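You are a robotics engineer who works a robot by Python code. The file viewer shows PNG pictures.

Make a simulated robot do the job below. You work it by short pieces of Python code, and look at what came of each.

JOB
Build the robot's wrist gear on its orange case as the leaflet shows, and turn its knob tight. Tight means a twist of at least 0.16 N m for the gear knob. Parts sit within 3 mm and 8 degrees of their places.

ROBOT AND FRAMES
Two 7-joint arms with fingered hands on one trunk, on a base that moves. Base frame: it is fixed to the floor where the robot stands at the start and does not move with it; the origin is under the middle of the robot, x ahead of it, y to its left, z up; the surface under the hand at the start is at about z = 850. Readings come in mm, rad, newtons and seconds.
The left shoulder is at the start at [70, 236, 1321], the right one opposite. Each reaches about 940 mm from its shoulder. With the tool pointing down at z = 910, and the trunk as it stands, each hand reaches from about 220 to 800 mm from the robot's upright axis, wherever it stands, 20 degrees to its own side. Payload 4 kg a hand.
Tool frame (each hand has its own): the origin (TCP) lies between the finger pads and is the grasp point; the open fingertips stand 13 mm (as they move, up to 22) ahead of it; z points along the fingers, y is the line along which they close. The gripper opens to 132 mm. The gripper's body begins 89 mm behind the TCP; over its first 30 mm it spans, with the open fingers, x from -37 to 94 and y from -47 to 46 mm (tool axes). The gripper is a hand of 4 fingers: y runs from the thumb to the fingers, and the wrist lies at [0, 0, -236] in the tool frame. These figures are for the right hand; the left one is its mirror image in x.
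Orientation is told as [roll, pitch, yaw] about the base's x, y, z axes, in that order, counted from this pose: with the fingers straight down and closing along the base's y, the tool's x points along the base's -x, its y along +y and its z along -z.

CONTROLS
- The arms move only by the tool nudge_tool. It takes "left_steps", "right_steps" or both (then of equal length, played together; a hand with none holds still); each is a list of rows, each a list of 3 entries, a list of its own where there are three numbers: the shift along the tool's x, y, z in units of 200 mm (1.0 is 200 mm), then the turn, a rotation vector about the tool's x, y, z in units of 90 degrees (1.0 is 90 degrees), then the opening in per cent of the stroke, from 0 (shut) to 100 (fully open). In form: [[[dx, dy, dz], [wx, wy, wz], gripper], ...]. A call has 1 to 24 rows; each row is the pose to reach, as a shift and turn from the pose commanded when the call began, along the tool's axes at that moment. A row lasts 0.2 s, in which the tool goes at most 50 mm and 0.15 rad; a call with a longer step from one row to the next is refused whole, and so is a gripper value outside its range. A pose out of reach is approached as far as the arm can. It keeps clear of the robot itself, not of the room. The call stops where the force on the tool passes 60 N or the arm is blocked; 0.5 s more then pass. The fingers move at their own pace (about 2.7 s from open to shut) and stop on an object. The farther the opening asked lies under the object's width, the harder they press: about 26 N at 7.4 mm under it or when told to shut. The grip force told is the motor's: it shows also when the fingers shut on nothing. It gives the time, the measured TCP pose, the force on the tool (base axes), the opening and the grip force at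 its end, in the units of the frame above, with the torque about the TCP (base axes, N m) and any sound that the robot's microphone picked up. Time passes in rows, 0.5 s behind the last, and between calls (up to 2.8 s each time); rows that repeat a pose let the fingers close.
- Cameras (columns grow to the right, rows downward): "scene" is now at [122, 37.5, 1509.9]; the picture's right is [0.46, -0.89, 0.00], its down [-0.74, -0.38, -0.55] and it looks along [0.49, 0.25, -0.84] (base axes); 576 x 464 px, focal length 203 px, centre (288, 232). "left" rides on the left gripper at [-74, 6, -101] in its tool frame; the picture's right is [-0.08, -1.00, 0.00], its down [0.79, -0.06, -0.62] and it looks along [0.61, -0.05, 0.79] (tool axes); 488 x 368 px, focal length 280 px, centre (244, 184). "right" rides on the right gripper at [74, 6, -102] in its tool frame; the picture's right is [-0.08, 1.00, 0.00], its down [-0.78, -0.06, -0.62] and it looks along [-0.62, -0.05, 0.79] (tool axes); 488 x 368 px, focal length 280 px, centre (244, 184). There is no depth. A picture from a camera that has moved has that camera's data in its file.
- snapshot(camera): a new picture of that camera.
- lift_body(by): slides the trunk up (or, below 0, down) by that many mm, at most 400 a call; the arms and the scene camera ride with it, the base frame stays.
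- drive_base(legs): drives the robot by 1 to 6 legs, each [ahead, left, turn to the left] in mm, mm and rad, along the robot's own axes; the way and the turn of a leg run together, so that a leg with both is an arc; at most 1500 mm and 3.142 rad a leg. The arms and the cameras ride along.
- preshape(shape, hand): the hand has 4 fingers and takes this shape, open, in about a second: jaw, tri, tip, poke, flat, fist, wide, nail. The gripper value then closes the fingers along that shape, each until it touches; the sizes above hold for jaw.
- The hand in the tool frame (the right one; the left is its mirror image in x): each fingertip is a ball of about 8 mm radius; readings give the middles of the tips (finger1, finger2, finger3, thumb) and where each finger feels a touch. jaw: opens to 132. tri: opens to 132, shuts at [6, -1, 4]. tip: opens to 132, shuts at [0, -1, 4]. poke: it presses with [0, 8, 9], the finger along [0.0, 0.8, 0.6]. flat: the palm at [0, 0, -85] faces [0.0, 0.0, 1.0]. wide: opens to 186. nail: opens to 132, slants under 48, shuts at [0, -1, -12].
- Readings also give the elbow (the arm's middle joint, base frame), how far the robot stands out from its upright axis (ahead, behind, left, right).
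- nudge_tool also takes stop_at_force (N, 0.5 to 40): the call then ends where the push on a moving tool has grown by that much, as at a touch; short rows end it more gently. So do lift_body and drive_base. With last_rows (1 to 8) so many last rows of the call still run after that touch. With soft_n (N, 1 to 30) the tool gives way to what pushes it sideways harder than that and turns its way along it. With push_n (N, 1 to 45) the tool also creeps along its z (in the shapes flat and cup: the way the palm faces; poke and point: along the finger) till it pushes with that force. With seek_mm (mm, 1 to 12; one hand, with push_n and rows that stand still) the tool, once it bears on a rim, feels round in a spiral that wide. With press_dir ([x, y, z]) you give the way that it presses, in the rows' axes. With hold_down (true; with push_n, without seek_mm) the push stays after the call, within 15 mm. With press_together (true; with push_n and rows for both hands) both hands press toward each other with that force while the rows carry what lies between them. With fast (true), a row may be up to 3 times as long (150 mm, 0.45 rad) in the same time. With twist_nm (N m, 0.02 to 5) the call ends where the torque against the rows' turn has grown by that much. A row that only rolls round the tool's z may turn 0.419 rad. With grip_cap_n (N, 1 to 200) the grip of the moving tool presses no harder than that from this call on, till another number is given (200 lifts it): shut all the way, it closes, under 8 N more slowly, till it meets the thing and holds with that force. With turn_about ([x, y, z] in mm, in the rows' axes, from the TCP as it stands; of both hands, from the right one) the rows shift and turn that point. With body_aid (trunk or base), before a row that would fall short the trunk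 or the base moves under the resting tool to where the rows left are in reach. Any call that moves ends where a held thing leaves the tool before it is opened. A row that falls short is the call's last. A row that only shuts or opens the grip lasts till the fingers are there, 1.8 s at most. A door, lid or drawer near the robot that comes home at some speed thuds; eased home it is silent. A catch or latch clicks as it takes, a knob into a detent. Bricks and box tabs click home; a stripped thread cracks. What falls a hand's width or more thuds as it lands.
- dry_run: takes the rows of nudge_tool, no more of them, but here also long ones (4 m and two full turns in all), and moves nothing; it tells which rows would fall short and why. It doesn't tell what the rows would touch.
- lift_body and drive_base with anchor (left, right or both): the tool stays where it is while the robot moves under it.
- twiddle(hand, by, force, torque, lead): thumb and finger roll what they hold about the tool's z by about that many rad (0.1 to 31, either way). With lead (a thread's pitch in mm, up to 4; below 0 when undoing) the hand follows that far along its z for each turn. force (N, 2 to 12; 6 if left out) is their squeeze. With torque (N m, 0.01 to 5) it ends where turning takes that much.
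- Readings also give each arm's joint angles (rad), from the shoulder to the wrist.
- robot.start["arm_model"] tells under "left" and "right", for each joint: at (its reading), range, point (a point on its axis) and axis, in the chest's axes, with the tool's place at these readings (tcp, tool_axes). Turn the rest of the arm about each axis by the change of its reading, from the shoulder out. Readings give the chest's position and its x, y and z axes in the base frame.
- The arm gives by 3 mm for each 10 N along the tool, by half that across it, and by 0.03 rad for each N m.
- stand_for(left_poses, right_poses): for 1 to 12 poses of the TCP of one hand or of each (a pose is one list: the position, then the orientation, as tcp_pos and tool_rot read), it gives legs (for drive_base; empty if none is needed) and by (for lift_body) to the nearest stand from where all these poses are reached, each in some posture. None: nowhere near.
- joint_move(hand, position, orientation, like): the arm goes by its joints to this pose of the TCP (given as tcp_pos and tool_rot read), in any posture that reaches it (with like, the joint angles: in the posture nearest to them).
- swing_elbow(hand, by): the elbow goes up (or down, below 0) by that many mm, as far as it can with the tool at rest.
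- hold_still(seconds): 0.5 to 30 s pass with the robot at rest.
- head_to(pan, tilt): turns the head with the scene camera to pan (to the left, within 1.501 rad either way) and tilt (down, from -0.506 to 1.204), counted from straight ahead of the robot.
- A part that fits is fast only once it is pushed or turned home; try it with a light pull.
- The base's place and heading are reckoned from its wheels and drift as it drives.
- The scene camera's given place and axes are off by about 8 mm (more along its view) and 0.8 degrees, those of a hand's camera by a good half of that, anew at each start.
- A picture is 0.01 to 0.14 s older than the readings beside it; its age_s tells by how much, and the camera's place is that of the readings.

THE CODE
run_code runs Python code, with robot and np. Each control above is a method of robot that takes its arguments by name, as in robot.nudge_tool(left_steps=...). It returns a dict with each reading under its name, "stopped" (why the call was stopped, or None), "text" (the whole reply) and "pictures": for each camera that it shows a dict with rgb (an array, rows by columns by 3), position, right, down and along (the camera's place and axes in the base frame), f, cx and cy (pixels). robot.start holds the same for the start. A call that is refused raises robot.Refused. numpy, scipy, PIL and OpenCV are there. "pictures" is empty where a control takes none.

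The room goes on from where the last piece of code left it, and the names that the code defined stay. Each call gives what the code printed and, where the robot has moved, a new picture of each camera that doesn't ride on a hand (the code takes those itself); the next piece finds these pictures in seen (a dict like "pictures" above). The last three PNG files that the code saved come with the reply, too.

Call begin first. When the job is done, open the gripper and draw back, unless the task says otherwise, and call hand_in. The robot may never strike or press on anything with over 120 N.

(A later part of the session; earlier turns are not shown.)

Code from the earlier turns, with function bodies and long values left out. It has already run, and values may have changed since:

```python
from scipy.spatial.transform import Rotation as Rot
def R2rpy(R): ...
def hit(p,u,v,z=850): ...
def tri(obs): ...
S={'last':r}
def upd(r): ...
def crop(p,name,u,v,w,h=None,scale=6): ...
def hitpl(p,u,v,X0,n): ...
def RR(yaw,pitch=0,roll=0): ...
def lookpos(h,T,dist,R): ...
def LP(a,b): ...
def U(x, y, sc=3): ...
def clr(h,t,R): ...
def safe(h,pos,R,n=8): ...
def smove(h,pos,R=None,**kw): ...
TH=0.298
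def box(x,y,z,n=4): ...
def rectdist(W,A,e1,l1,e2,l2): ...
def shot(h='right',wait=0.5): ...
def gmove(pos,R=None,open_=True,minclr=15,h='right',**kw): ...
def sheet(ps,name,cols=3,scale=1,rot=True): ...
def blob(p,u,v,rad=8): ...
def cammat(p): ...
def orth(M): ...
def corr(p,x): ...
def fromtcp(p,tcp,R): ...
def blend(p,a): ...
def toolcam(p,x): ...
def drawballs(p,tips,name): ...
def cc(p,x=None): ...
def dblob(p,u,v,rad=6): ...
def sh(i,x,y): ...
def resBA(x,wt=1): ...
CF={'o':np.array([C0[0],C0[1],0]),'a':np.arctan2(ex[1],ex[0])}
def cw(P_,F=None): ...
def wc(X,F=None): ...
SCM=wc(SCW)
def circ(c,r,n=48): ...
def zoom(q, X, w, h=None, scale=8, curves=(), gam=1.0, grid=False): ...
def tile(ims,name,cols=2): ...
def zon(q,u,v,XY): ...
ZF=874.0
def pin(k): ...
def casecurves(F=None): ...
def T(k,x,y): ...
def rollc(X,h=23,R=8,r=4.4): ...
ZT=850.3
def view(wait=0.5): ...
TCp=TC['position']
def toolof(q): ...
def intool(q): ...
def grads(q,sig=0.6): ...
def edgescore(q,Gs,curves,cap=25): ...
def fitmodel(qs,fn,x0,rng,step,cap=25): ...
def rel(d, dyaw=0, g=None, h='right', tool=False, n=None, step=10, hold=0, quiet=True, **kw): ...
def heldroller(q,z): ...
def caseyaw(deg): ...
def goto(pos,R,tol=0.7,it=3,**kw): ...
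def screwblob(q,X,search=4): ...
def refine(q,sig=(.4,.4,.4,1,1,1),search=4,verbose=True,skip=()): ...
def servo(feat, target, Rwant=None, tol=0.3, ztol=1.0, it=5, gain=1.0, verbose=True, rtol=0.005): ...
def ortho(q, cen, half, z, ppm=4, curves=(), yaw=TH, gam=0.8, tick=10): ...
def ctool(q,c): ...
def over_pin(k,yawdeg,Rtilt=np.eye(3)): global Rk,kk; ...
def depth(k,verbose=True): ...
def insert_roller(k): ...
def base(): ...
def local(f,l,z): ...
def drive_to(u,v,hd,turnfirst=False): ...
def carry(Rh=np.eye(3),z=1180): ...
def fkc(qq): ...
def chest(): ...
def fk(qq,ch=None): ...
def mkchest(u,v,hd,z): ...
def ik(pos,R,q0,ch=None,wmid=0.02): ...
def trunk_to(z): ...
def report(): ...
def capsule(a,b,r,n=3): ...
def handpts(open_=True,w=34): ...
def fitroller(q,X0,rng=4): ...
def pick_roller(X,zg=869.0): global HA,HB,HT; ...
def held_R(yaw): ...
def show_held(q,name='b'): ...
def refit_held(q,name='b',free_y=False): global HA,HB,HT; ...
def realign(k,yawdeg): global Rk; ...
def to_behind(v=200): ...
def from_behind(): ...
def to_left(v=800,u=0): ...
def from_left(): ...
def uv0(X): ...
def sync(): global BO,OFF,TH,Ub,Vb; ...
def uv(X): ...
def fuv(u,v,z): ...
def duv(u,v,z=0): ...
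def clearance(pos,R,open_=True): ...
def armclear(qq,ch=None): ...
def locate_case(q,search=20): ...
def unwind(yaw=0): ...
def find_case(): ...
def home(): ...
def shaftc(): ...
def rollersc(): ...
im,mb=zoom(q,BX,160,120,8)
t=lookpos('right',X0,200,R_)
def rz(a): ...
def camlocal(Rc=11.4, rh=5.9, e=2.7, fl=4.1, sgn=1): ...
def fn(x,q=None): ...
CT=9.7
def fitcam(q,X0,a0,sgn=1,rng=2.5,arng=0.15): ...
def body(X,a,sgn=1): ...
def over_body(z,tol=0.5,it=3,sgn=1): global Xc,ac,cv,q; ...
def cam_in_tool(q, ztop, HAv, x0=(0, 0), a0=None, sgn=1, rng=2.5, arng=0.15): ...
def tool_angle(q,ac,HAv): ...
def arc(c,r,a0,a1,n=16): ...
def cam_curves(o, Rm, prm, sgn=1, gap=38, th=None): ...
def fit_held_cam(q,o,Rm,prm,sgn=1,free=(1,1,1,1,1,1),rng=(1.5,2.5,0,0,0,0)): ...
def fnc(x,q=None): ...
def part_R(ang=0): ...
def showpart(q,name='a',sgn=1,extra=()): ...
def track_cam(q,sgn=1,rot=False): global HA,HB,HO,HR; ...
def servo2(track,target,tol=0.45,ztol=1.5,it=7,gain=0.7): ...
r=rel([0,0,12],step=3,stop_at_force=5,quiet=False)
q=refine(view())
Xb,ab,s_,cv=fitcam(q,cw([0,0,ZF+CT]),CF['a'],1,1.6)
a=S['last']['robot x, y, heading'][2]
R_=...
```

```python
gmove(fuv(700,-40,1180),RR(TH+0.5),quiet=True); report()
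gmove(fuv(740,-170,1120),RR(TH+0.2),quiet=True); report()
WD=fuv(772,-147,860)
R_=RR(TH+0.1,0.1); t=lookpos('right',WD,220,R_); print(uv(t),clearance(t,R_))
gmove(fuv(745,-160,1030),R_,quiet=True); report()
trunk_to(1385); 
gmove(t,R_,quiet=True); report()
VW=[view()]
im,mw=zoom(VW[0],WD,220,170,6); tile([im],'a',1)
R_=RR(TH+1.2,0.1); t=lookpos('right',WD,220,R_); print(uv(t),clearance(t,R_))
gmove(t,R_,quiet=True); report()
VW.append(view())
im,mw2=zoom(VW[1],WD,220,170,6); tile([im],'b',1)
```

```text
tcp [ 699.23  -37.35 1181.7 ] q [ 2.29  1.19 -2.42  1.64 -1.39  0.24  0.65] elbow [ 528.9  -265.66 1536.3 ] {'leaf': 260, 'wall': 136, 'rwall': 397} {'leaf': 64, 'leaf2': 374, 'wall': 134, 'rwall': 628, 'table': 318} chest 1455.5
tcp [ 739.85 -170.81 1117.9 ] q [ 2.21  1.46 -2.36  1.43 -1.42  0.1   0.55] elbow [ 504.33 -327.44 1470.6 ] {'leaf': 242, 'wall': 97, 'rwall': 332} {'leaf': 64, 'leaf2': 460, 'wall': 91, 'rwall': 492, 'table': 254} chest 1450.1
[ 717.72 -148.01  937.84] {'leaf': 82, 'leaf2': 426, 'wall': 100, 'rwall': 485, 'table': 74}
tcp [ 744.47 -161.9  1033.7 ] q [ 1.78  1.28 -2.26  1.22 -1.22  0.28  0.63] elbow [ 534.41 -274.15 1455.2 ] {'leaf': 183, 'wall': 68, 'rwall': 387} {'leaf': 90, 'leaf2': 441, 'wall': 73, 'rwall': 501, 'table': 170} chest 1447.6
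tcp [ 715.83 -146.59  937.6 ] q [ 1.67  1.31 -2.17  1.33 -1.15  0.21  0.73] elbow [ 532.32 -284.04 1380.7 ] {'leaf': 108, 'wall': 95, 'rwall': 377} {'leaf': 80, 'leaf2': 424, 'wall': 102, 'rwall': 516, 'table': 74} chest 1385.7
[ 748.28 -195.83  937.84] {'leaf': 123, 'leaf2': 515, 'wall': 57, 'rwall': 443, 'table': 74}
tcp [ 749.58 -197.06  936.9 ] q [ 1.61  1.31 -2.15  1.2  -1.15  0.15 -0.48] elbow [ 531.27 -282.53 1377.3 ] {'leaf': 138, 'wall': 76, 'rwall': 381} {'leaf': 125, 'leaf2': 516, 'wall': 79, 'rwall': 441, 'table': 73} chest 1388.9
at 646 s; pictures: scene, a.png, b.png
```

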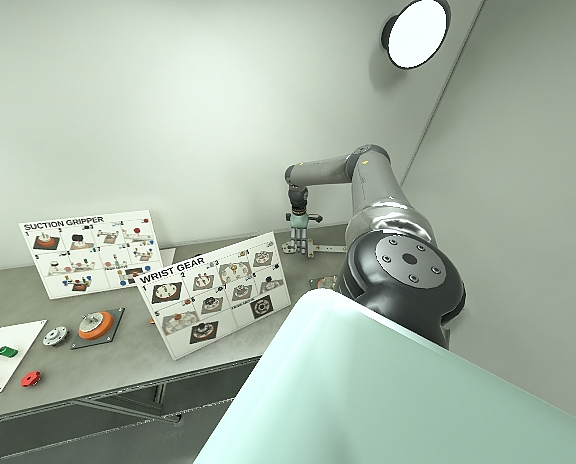

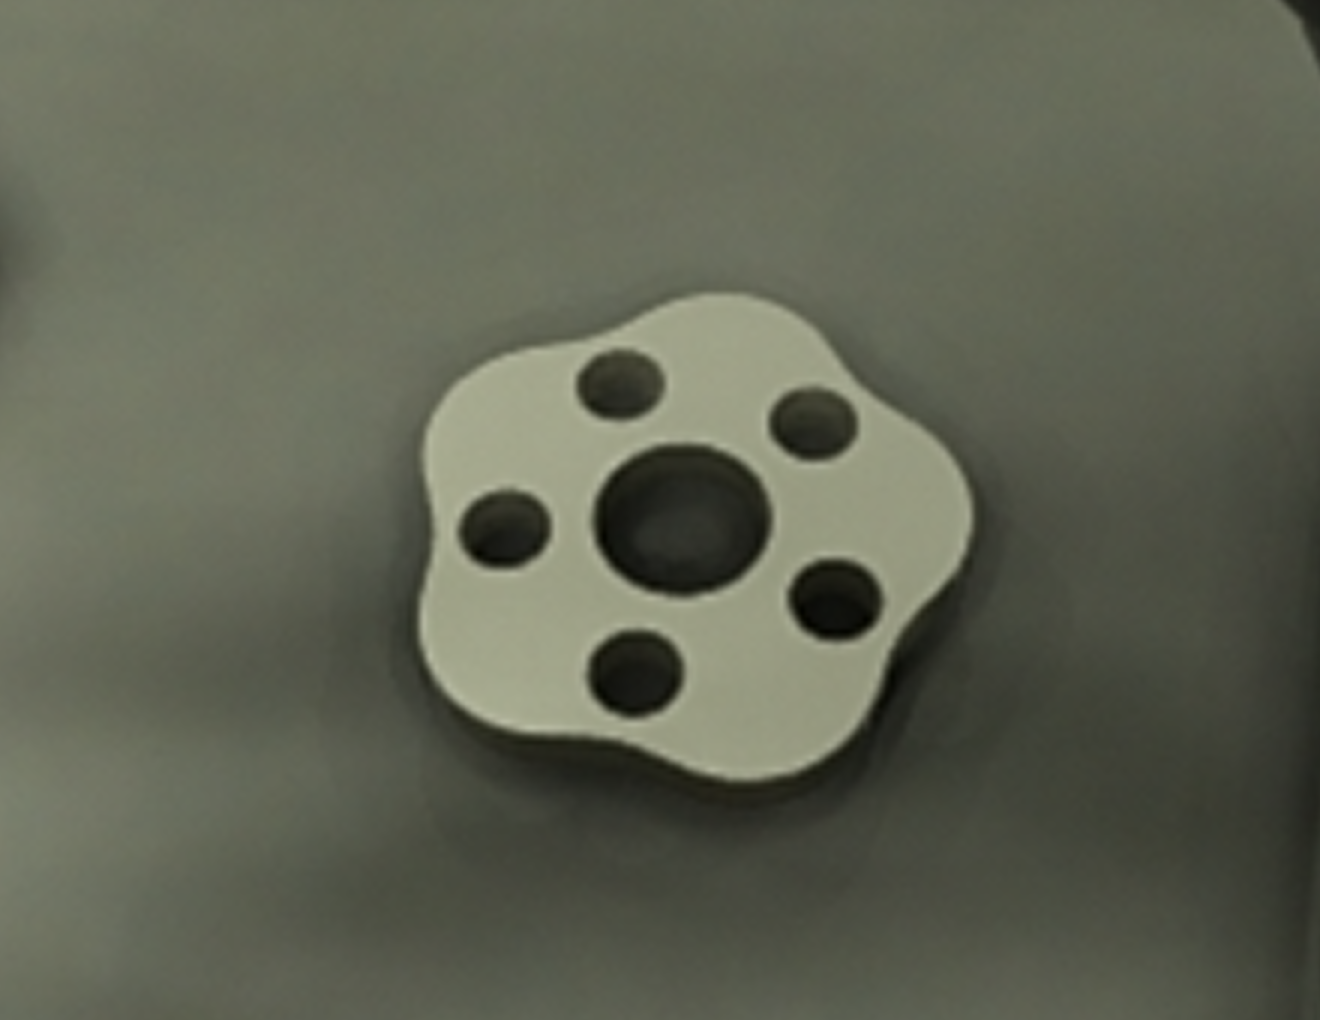

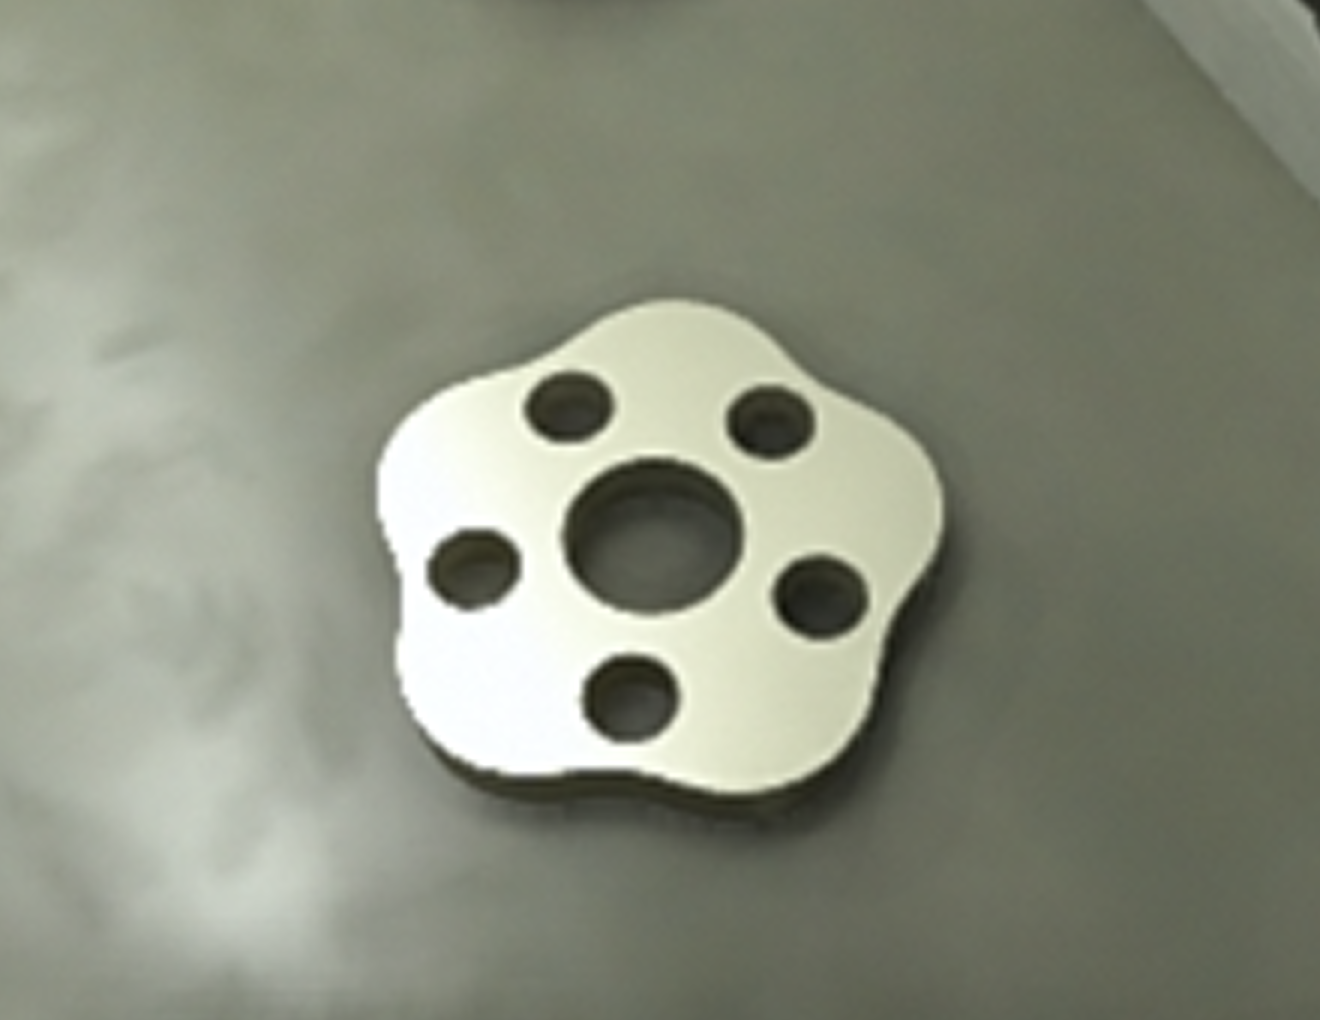

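```python
def cyc(R=44.8,e=3.1,rr=8.6,n=120):
    t=np.linspace(0,2*np.pi,n+1); x=R*np.cos(t)-e*np.cos(6*t); y=R*np.sin(t)-e*np.sin(6*t)
    dx=-R*np.sin(t)+6*e*np.sin(6*t); dy=R*np.cos(t)-6*e*np.cos(6*t); L=np.hypot(dx,dy)
    return np.stack([x-rr*dy/L,y+rr*dx/L,0*t],1)
def disclocal(prm,black=False):
    # +x points to a small hole; beige: a valley lies there, black: a lobe
    rc,Rh,rh,e,rr=prm[:5]; out=cyc(44.8,e,rr)
    if black: out=out@rz(np.pi).T
    return [out,circ([0,0,0],rc)]+[circ([Rh*np.cos(k*2*np.pi/5),Rh*np.sin(k*2*np.pi/5),0],rh,24) for k in range(5)]
X0,e_=tri([(VW[0],*mw(683,519)),(VW[1],*mw2(654,535))]); H0=hit(VW[0],*mw(636,673),X0[2]); a0=np.arctan2(*(H0-X0)[1::-1]); print(uv(X0),e_,np.linalg.norm(H0-X0),np.degrees(a0-TH))
fnd=lambda x,q=None:[c@rz(x[3]/30).T+x[:3] for c in disclocal(x[4:9])]
x=np.r_[X0,a0*30,12.4,23.7,6.3,3.1,8.6]
for i in range(3): x,s_=fitmodel(VW,fnd,x,[0]*9,[.6]*9,cap=40)
print(uv(x[:3]),np.degrees(x[3]/30-TH),x[4:],s_)
DP=x[4:9].copy(); Xd=x[:3].copy(); ad=x[3]/30
tile([zoom(qv,Xd,115,110,6,fnd(x)+[(fnd(x)[0]*[1,1,0]+[0,0,ZT],2)])[0] for qv in VW],'a',2)
im,mo=ortho(VW[0],Xd,170,862,3); tile([im],'b',1)
```

```text
[ 769.68 -150.18  860.85] [array([-0.2, -0.3]), array([-0.1,  0.3])] 23.56300570477361 -193.25123611461848
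[ 769.63 -150.14  861.16] -192.48935041382313 [11.99 23.91  6.07  2.93  8.32] 35.087396608589856
at 646 s; pictures: a.png, b.png
```

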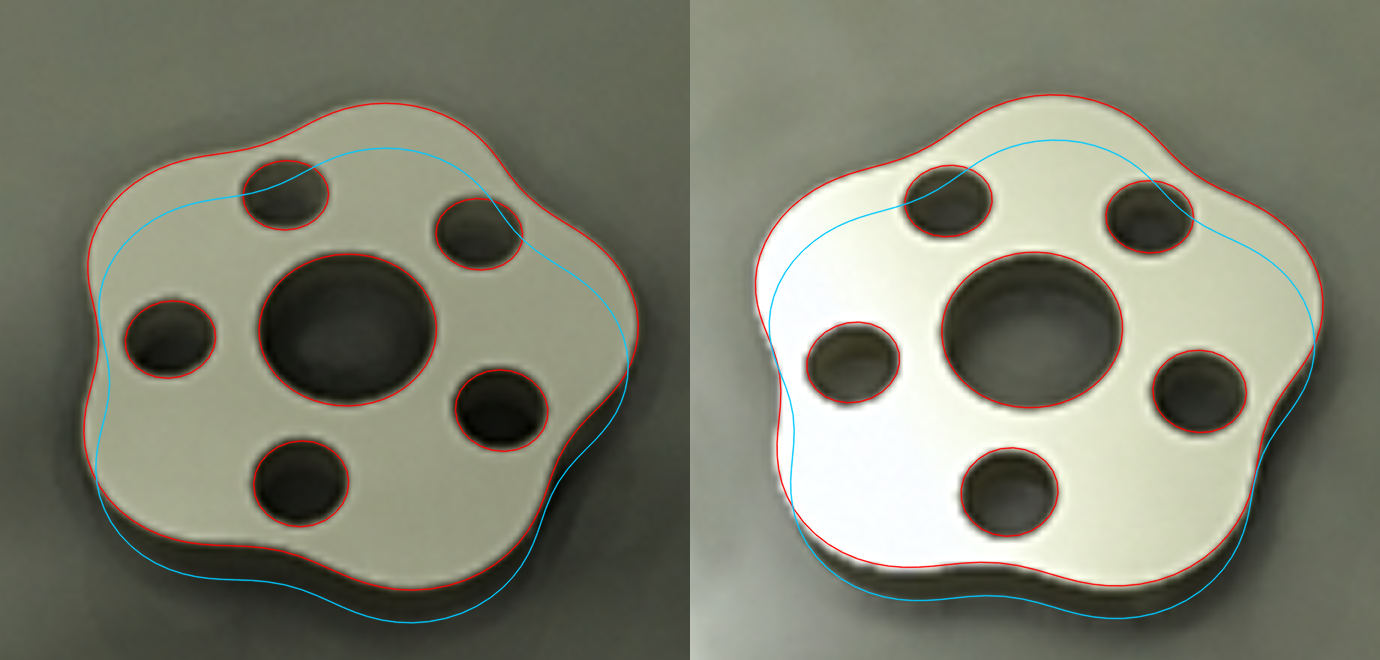

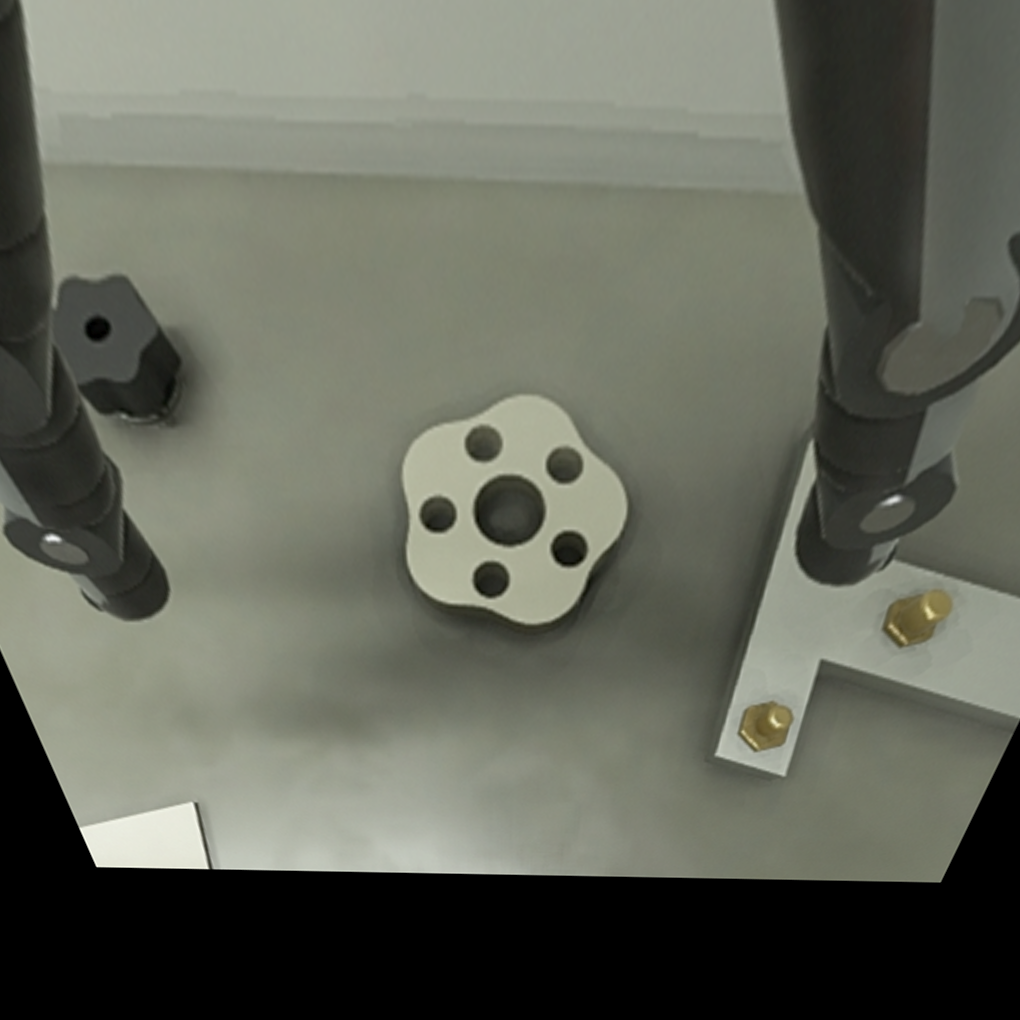

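```python
gmove(fuv(760,-165,945),RR(TH+1.3),quiet=True)
ims=[]
r=rel([0,0,0],g=56,hold=3); print('tip',r['right_fingertips'],r['right_width']); ims.append(zoom(intool(view()),[0,0,-5],380,130,3.5,gam=0.6)[0])
upd(robot.preshape(shape='nail',hand='right'))
for g in [70,62,56,48]:
    r=rel([0,0,0],g=g,hold=3); print('nail',g,r['right_fingertips'],r['right_width'])
    if g==56: ims.append(zoom(intool(view()),[0,0,-5],380,130,3.5,gam=0.6)[0])
tile(ims,'a',1)
```

```text
tip [[23.0, 100.4, -10.1], [0.0, 45.0, 5.4], [-22.5, 102.3, -11.9], [-0.4, -47.0, 3.9]] 74.6
nail 70 [[23.2, 101.4, -11.7], [0.5, 54.4, 4.3], [-22.7, 101.7, -11.1], [-0.4, -54.7, 4.3]] 91.7
nail 62 [[23.3, 100.5, -11.2], [-0.5, 49.1, 5.6], [-22.6, 99.2, -8.9], [-0.7, -50.5, 4.2]] 82.1
nail 56 [[23.7, 101.3, -11.8], [-0.4, 45.3, 4.8], [-22.6, 99.2, -8.9], [-0.6, -47.4, 3.9]] 73.9
nail 48 [[23.2, 103.2, -12.4], [0.5, 38.5, 0.6], [-23.2, 99.4, -9.2], [0.0, -41.1, -2.5]] 63.5
at 658 s; pictures: scene, a.png
```

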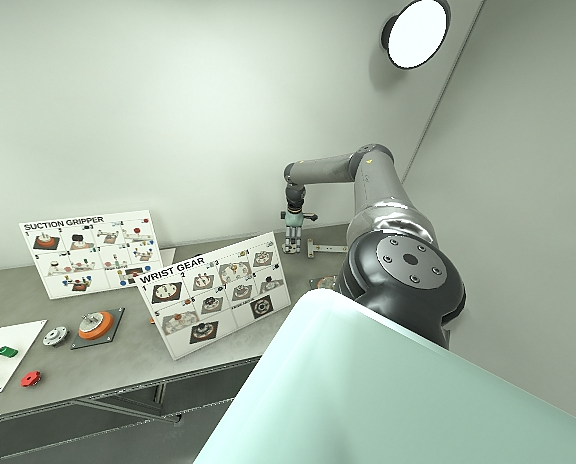

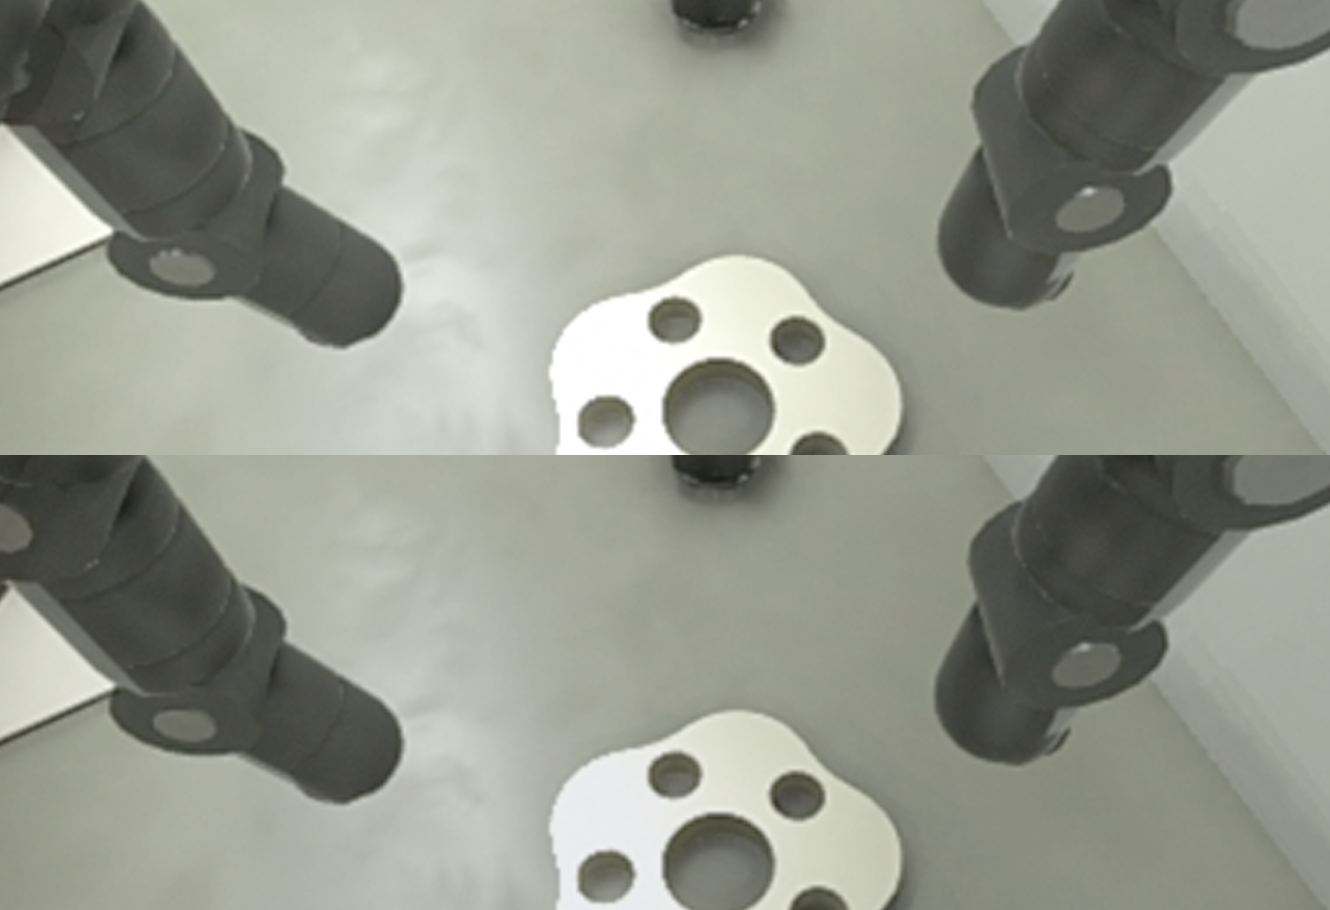

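```python
upd(robot.preshape(shape='tip',hand='right')); rel([0,0,0],g=64,hold=2)
DT=10.0
def fitdisc(q,X0,a0,black=False,rng=2.4,arng=0.06,cap=40):
    loc=disclocal(DP,black)
    fn=lambda x,q=None:[c@rz(x[2]/30).T+[x[0],x[1],x[3]] for c in loc]
    x,s_=fitmodel(q,fn,[X0[0],X0[1],a0*30,X0[2]],[rng,rng,arng*30,0],[.8,.8,.9,.5],cap=cap)
    return np.array([x[0],x[1],x[3]]),x[2]/30,s_,fn(x)
def disc_R(ad,dphi,roll=0.02): return RR(ad+np.radians(dphi)-np.pi/2,0,roll)   # fingers (+y) lie dphi from the disc's +x
Rg=disc_R(ad,-3); print(np.degrees((R2rpy(Rg)[2]-TH+np.pi)%(2*np.pi)-np.pi))
DG=np.array([0,2.9,4.0])   # the disc's centre (top face) in the tool frame: the valley is on the fingers' side
def over_disc(z,black=False,tol=0.7,it=3):
    global Xd,ad,q,cv
    for i in range(it+1):
        q=view(); Xd,ad,s_,cv=fitdisc(q,Xd,ad,black); t0,Rt=q['tool']
        e_=Xd+[0,0,z]-(t0+Rt@DG); print('  err tool',Rt.T@e_,round(s_,1),'top z',Xd[2].round(2),np.degrees(ad-TH).round(1)); assert s_>8
        if np.hypot(*e_[:2])<tol and abs(e_[2])<1.5 or i==it: break
        r=rel(e_*(1 if np.linalg.norm(e_)>3 else 0.7),step=5,**({'stop_at_force':5} if e_[2]<-3 else {})); assert not r['stopped']
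goto(Xd+[0,0,40]-Rg@DG,Rg,it=1,step=15); report()
over_disc(4.0)
tile([zoom(q,Xd,300,200,4.5,cv)[0]],'a',1)
```

```text
74.51064958617694
tcp [ 772.34 -151.14  905.1 ] q [ 1.48  1.2  -2.12  1.07 -0.99  0.28 -0.55] elbow [ 543.87 -249.65 1363.4 ] {'leaf': 129, 'wall': 58, 'rwall': 413} {'leaf': 126, 'leaf2': 481, 'wall': 59, 'rwall': 476, 'table': 41} chest 1389.2
  err tool [ 0.14 -1.79 36.57] 34.6 top z 860.86 -192.5
  err tool [-1.45  1.06  0.38] 32.4 top z 859.58 -192.4
  err tool [-0.84 -0.12  0.21] 32.6 top z 860.59 -192.4
  err tool [ 0.13  0.42 -0.79] 32.5 top z 860.93 -192.4
at 668 s; pictures: scene, a.png
```

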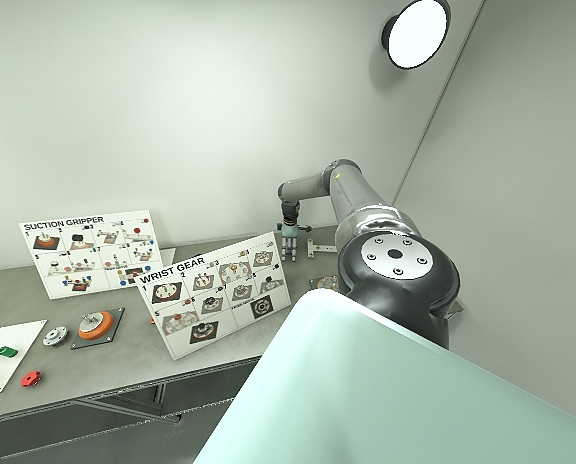

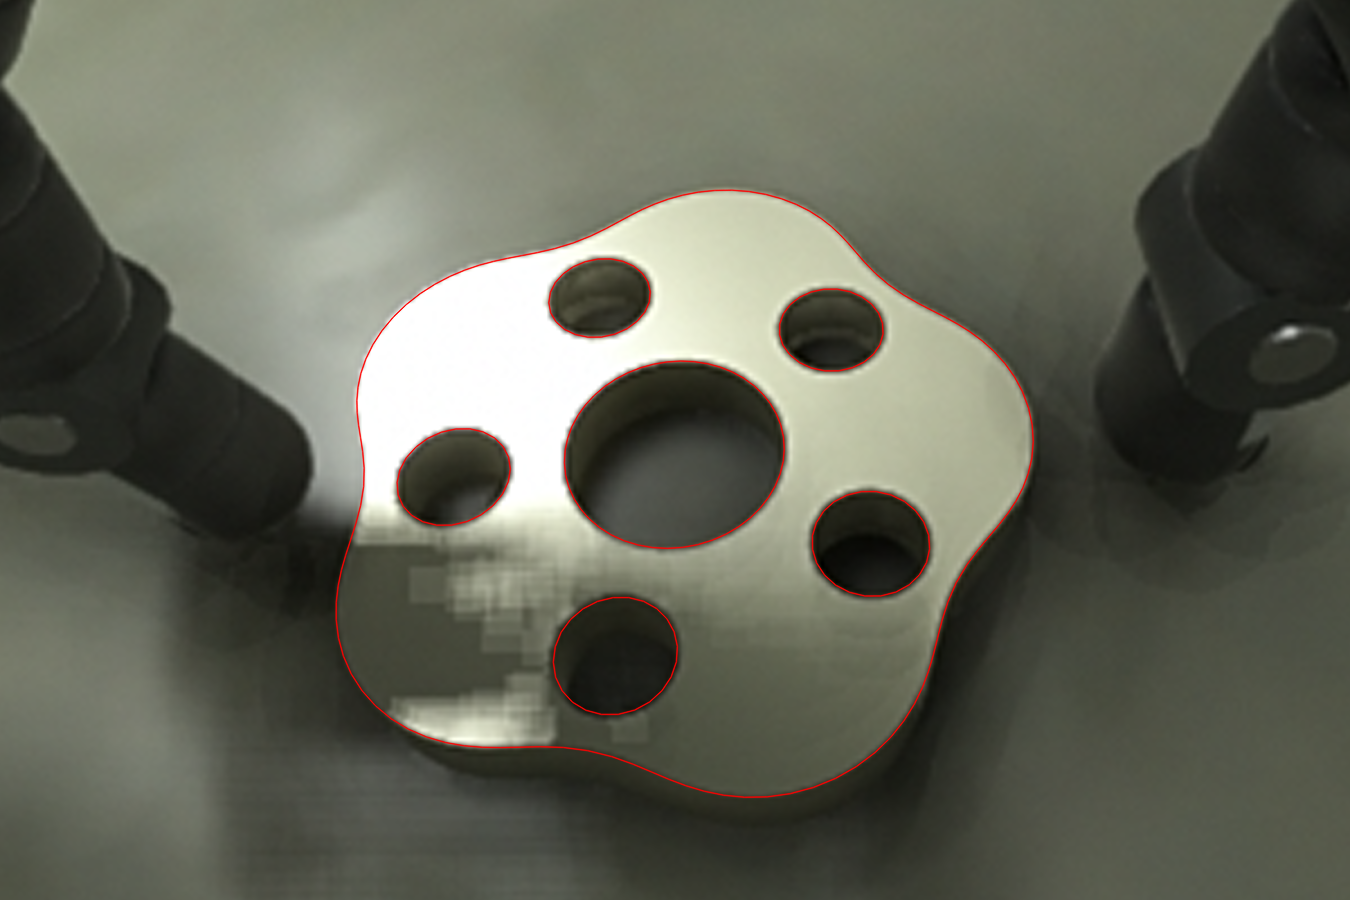

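```python
def disc_curves(o,Rm,black=False): return [c@Rm.T+o for c in disclocal(DP,black)]
def fit_held_disc(q,o,Rm,black=False,rng=(1.6,1.6,0,0,0,0),cap=40,verbose=True):
    qt=intool(q); loc=disclocal(DP,black)
    def ps_(x): return o+x[:3],Rot.from_rotvec(x[3:6]/30).as_matrix()@Rm
    def fn(x,q=None): a,b=ps_(x); return [c@b.T+a for c in loc]
    x,s_=fitmodel(qt,fn,np.zeros(6),rng,[.8]*6,cap=cap)
    x,s_=fitmodel(qt,fn,x,[0]*6,[.8]*6,cap=cap)
    o2,R2=ps_(x)
    if verbose: print('d',x,round(s_,1),'o',o2,'up',R2[:,2]*100)
    return o2,R2,s_
rel([0,0,-1.5],g=60)
r=rel([0,0,0],hold=8,push_n=4,quiet=False)
q0=view(); Xd,ad,s_,cv=fitdisc(q0,Xd,ad); t0,Rt=q0['tool']
o0,Rm0,_=fit_held_disc(q0,Rt.T@(Xd-t0),Rt.T@rz(ad)); print(q0['tips'],S['last']['right_mean force'],S['last'].get('right_touch'),t0[2])
```

```text
right t 670.2 pos [762.7, 49.1, 863.3] rot [0.012, 0.005, 1.556] F [-0.5, -0.8, 4.9] M [0.01, -0.2, -0.01] w 80.1 gf 0.0 stop None
   | right_touch: [-, [-2.8, 49.9, 13.7], -, [-2.1, -54.9, 13.2]]
   | right joints allow a turn about the tool's z of: [3.84, -2.618]
d [-0.03 -0.    0.06 -0.02 -0.05 -0.01] 32.3 o [0.08 2.94 3.82] up [  0.76   0.83 -99.99]
[[22.9, 94.6, -5.7], [-0.4, 46.6, 4.5], [-23.0, 100.3, -10.7], [-0.1, -49.2, 4.6]] [-0.99, -0.57, 4.9] [None, [-4.2, 48.9, 14.3], None, [-1.4, -54.7, 14.0]] 863.9003728296277
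at 671 s; pictures: scene
```

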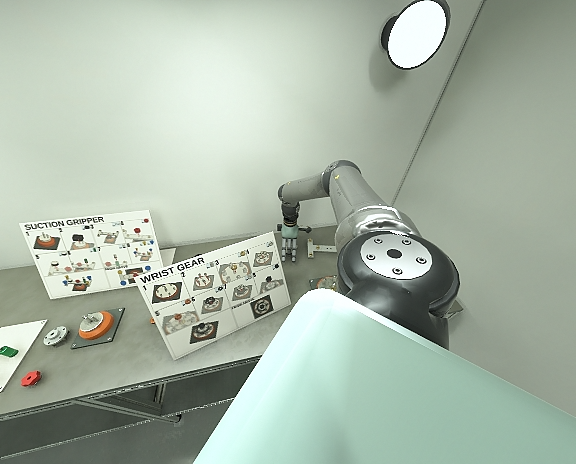

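```python
r=rel([0,0,0],g=0,hold=8,push_n=4,grip_cap_n=10,quiet=False); print(r['right_fingertips'])
q1=view(); o1,Rm1,_=fit_held_disc(q1,o0,Rm0)
r=rel([0,0,8],step=4,quiet=False); print(r['right_fingertips'])
q2=view(); o2,Rm2,_=fit_held_disc(q2,o1,Rm1); print(S['last']['right_mean force'])
q3=view(6); o3,Rm3,_=fit_held_disc(q3,o2,Rm2); print(S['last']['right_mean force'],S['last'].get('right_touch'),q3['tips'],q3['w'])
tile([zoom(intool(q3),[0,0,4],260,180,5,disc_curves(o3,Rm3),gam=0.8)[0]],'a',1)
```

```text
right t 673.0 pos [763.1, 49.1, 863.6] rot [0.01, 0.006, 1.559] F [0.5, -0.7, 4.5] M [0.04, -0.09, -0.03] w 67.7 gf 9.9 stop None
   | right_touch: [-, [-1.3, 37.9, 6.5], -, [-1.2, -40.2, 7.1]]
   | right joints allow a turn about the tool's z of: [3.84, -2.618]
[[22.8, 88.7, -2.3], [-0.3, 42.4, 5.3], [-23.2, 90.0, -2.1], [0.0, -43.4, 3.9]]
d [-0.22 -0.29  0.02  0.03 -0.    0.24] 30.8 o [-0.14  2.65  3.84] up [  0.75   0.95 -99.99]
right t 674.4 pos [761.9, 47.6, 868.4] rot [0.016, 0.007, 1.56] F [-0.6, -0.5, -2.9] M [0.04, -0.01, -0.01] w 81.0 gf 9.5 stop None
   | right_touch: [-, [-0.4, 37.0, 4.8], -, [-0.6, -36.6, 4.3]]
   | right joints allow a turn about the tool's z of: [3.84, -2.618]
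[[23.3, 77.2, 3.8], [-0.3, 42.4, 5.3], [-22.9, 77.9, 3.4], [-0.3, -42.8, 4.2]]
d [-0.07  0.46 -0.24  0.51  0.14 -0.  ] 28.6 o [-0.21  3.11  3.6 ] up [  0.28   2.65 -99.96]
[-0.25, 0.05, -1.98]
d [-0.03 -0.01  0.06 -0.01 -0.02 -0.03] 29.5 o [-0.24  3.11  3.66] up [  0.36   2.6  -99.97]
[-0.05, -0.03, -2.31] [None, [-0.8, 36.7, 4.6], None, [-1.0, -35.4, 3.4]] [[23.3, 77.2, 3.8], [-0.3, 42.4, 5.3], [-22.9, 77.9, 3.4], [-0.3, -42.8, 4.2]] 81.0
at 681 s; pictures: scene, a.png
```

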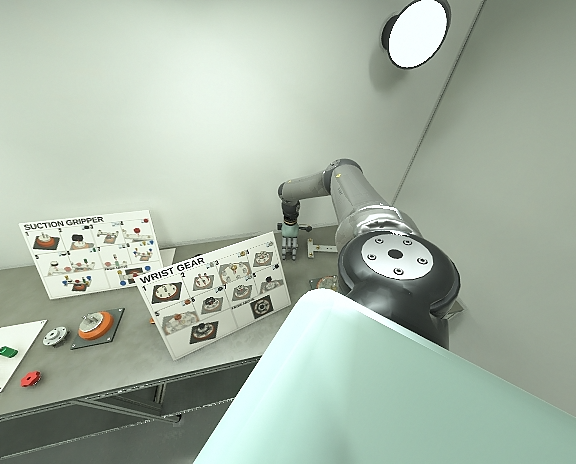

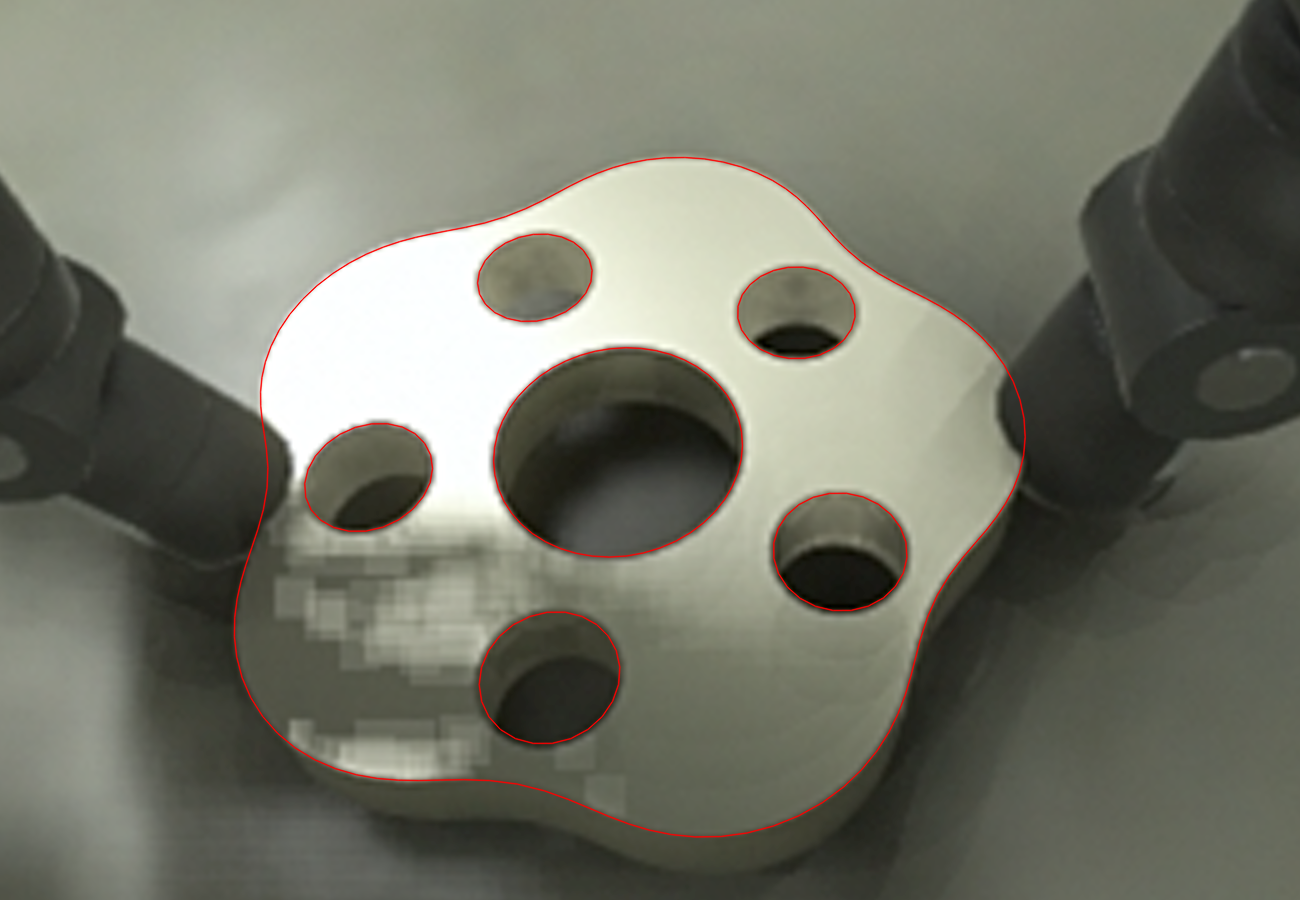

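```python
HO,HR=o3,Rm3; HA=-HR[:,2]; HB=HO+HA*DT
r=rel([0,0,100],step=10,quiet=False)
q=view(); o,Rm,_=fit_held_disc(q,HO,HR)
Rk=part_R(np.radians(216)); print(np.degrees(R2rpy(Rk)-[0,0,caseyaw(0)]))
for z in [1030,960,874]:
    T_=cw([3,0,z])-Rk@HB; print(z,safe('right',T_,Rk),ik(T_,Rk,np.array(S['last']['right_joint angles']))[0])
```

```text
right t 683.3 pos [763.0, 46.8, 970.0] rot [0.018, 0.006, 1.558] F [-0.9, -0.1, -2.4] M [-0.01, -0.02, -0.01] w 81.0 gf 10.5 stop None
   | right_touch: [-, [-0.1, 36.3, 4.4], -, [-0.4, -35.4, 4.6]]
   | right joints allow a turn about the tool's z of: [3.665, -2.443]
d [-0.38  0.01  0.6   0.01 -0.29  0.04] 25.2 o [-0.61  3.11  4.26] up [  1.33   2.63 -99.96]
[ 1.49  0.21 33.19]
1030 True [ 0.68  2.23 -1.33  2.3  -0.85  0.08  0.38]
960 True [ 0.47  2.08 -1.4   2.21 -0.62 -0.04  0.37]
874 True [ 0.13  1.87 -1.29  2.05 -0.39 -0.13  0.37]
at 684 s; pictures: scene
```

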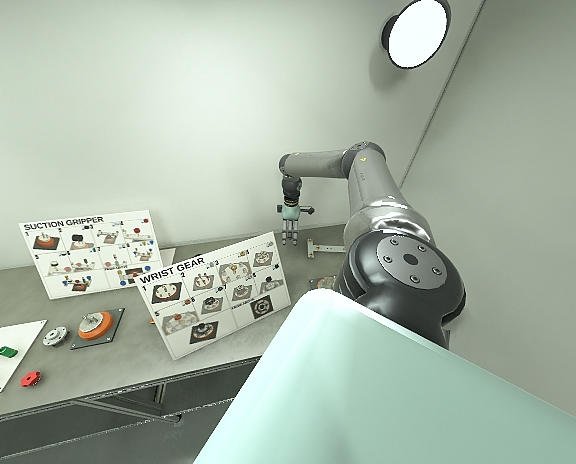

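```python
def gm(pos,R,**kw): return gmove(pos,R,open_=True,quiet=True,**kw)
gm(fuv(700,-260,990),held_R(TH+1.0),step=15,astep=0.06); report()
gm(cw([3,0,1010])-Rk@HB,Rk,step=15,astep=0.06); report()
q=view(); o,Rm,_=fit_held_disc(q,o,Rm)
tile([zoom(q,(244,184),488,368,2.8,casecurves()+[(ctool(q,c),1) for c in disc_curves(o,Rm)],gam=0.8)[0]],'a',1)
```

```text
tcp [ 699.71 -261.47  991.1 ] q [ 1.68  1.69 -1.92  1.48 -1.34  0.03 -0.41] elbow [ 461.48 -384.09 1374.2 ] {'leaf': 207, 'wall': 133, 'rwall': 275} {'leaf': 131, 'leaf2': 584, 'wall': 129, 'rwall': 373, 'table': 127} chest 1384.8
tcp [ 502.87 -269.45 1023.7 ] q [ 1.27  2.16 -1.63  2.25 -1.23 -0.03  0.29] elbow [ 320.3  -462.59 1434.3 ] {'leaf': 254, 'wall': 323, 'rwall': 197} {'leaf': 144, 'leaf2': 623, 'wall': 325, 'rwall': 388, 'table': 159} chest 1387.1
d [-0.12 -0.1  -0.   -0.05  0.17 -0.04] 20.8 o [-0.74  3.01  4.25] up [  0.78   2.45 -99.97]
at 690 s; pictures: scene, a.png
```

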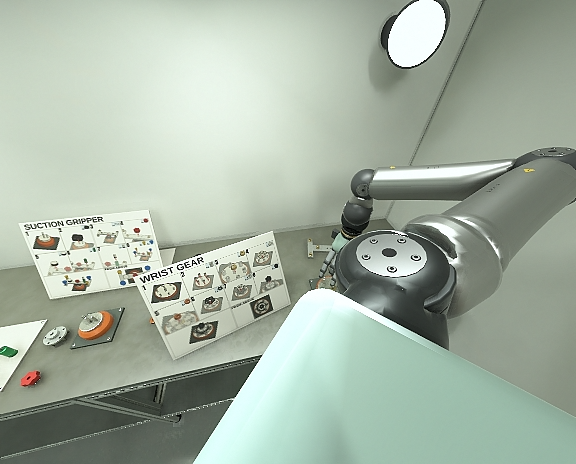

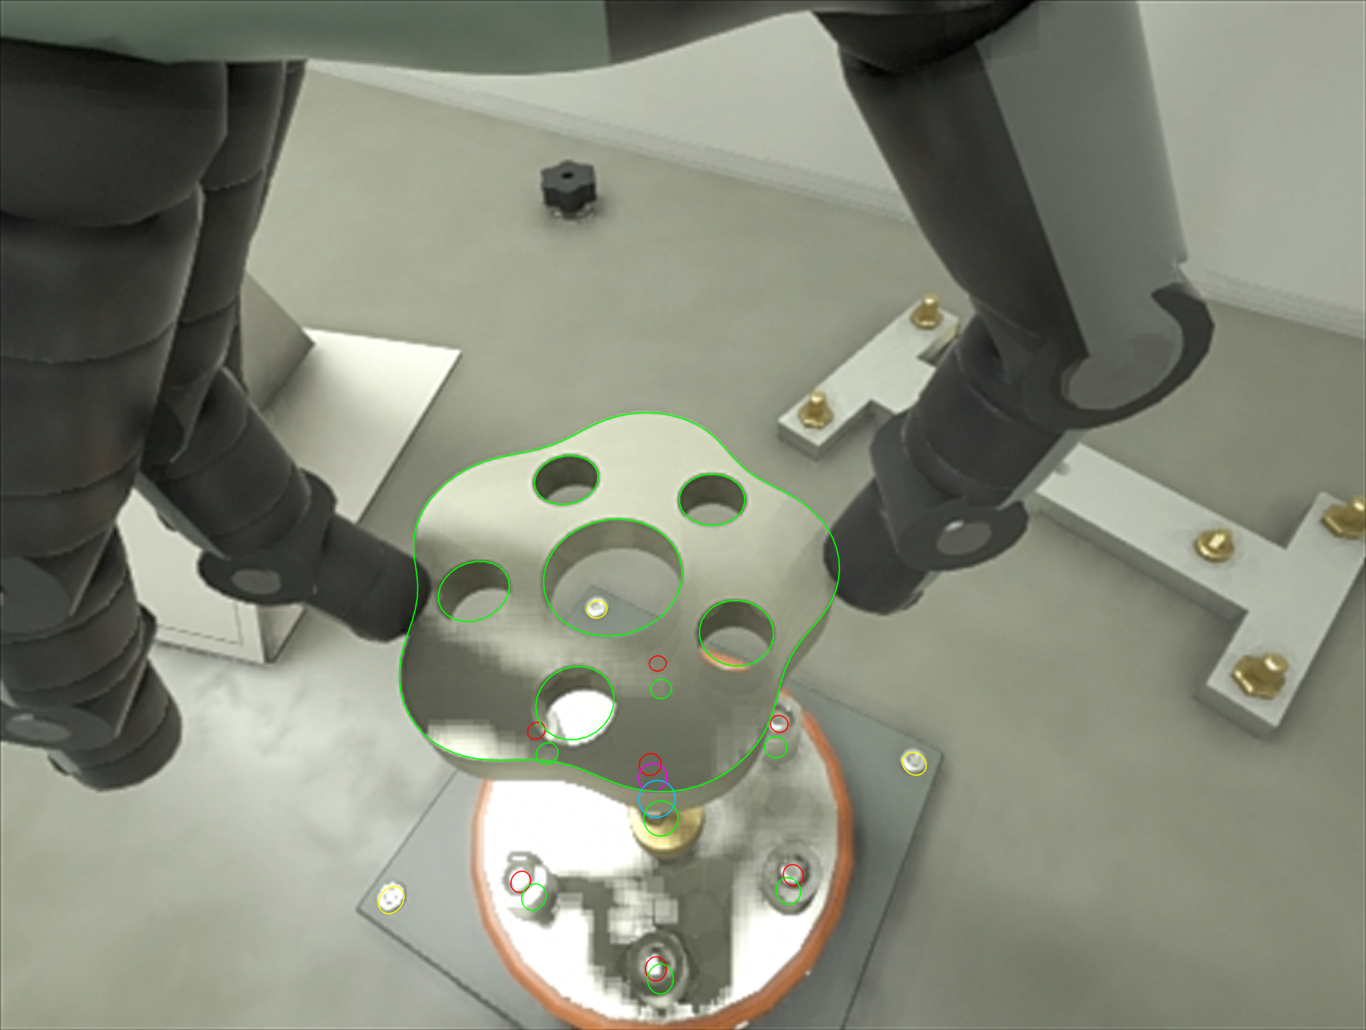

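```python
locate_case(q,4)
HO,HR=o,Rm; HA=-HR[:,2]; HB=HO+HA*DT
def track_disc(q,black=False,cap=40):
    global HO,HR,HB,HA
    o,Rm,s_=fit_held_disc(q,HO,HR,black,rng=(0.8,0.8,0,0,0,0),verbose=False,cap=cap); d=o-HO
    # smooth the poorly seen directions (depth, tilt)
    ray_=(HO-TCp)/np.linalg.norm(HO-TCp); HO=o-ray_*(d@ray_)*0.5; HR=orth(HR+Rm); HA=-HR[:,2]; HB=HO+HA*DT
    return np.r_[d,HR[:2,2]*100],s_
def showdisc(q,name='a',black=False,extra=()):
    tile([zoom(q,(244,170),360,300,3.8,rollersc()+[cw(circ([0,0,923],3))]+[(cw(circ(s_,4)),4) for s_ in SCM]+[(ctool(q,c),1) for c in disc_curves(HO,HR,black)]+list(extra),gam=0.8)[0]],name,1)
Rk=part_R(np.radians(216))
gm(cw([2.8,0,932])-Rk@HB,Rk,step=10)
q,e_=servo2(track_disc,cw([2.8,0,930]),tol=1.0,it=2,ztol=3)
r=rel([0,0,-28],step=4,stop_at_force=3)
q=refine(view()); print(track_disc(q),wc(ctool(q,HB)),'rot err',Rot.from_matrix(part_R(np.radians(216))@q['tool'][1].T).as_rotvec()*1000)
showdisc(q)
```

```text
case: n 3 score 180 shift [0.51 1.01] turn -0.0001 dz 0.27 res 0.1
  err(case) [ 2.51 -0.55  0.47] n 2 trk [-0.19  0.2   0.51  0.96  3.06] 20.1 F [0.07, -0.09, -2.26]
  err(case) [-0.06 -0.09 -0.05] n 2 trk [-0.3  -0.09  0.58  1.5   3.16] 20.2 F [-0.02, 0.32, -2.85]
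screws [0, 1, 3] res 0.18 shift [-0.4  -0.15  0.6 ]
(array([-0.01,  0.12, -0.08,  1.28,  3.57]), np.float64(18.54302465053524)) [  4.01   1.42 903.05] rot err [-0.98 11.21  4.23]
at 696 s; pictures: scene, a.png
```

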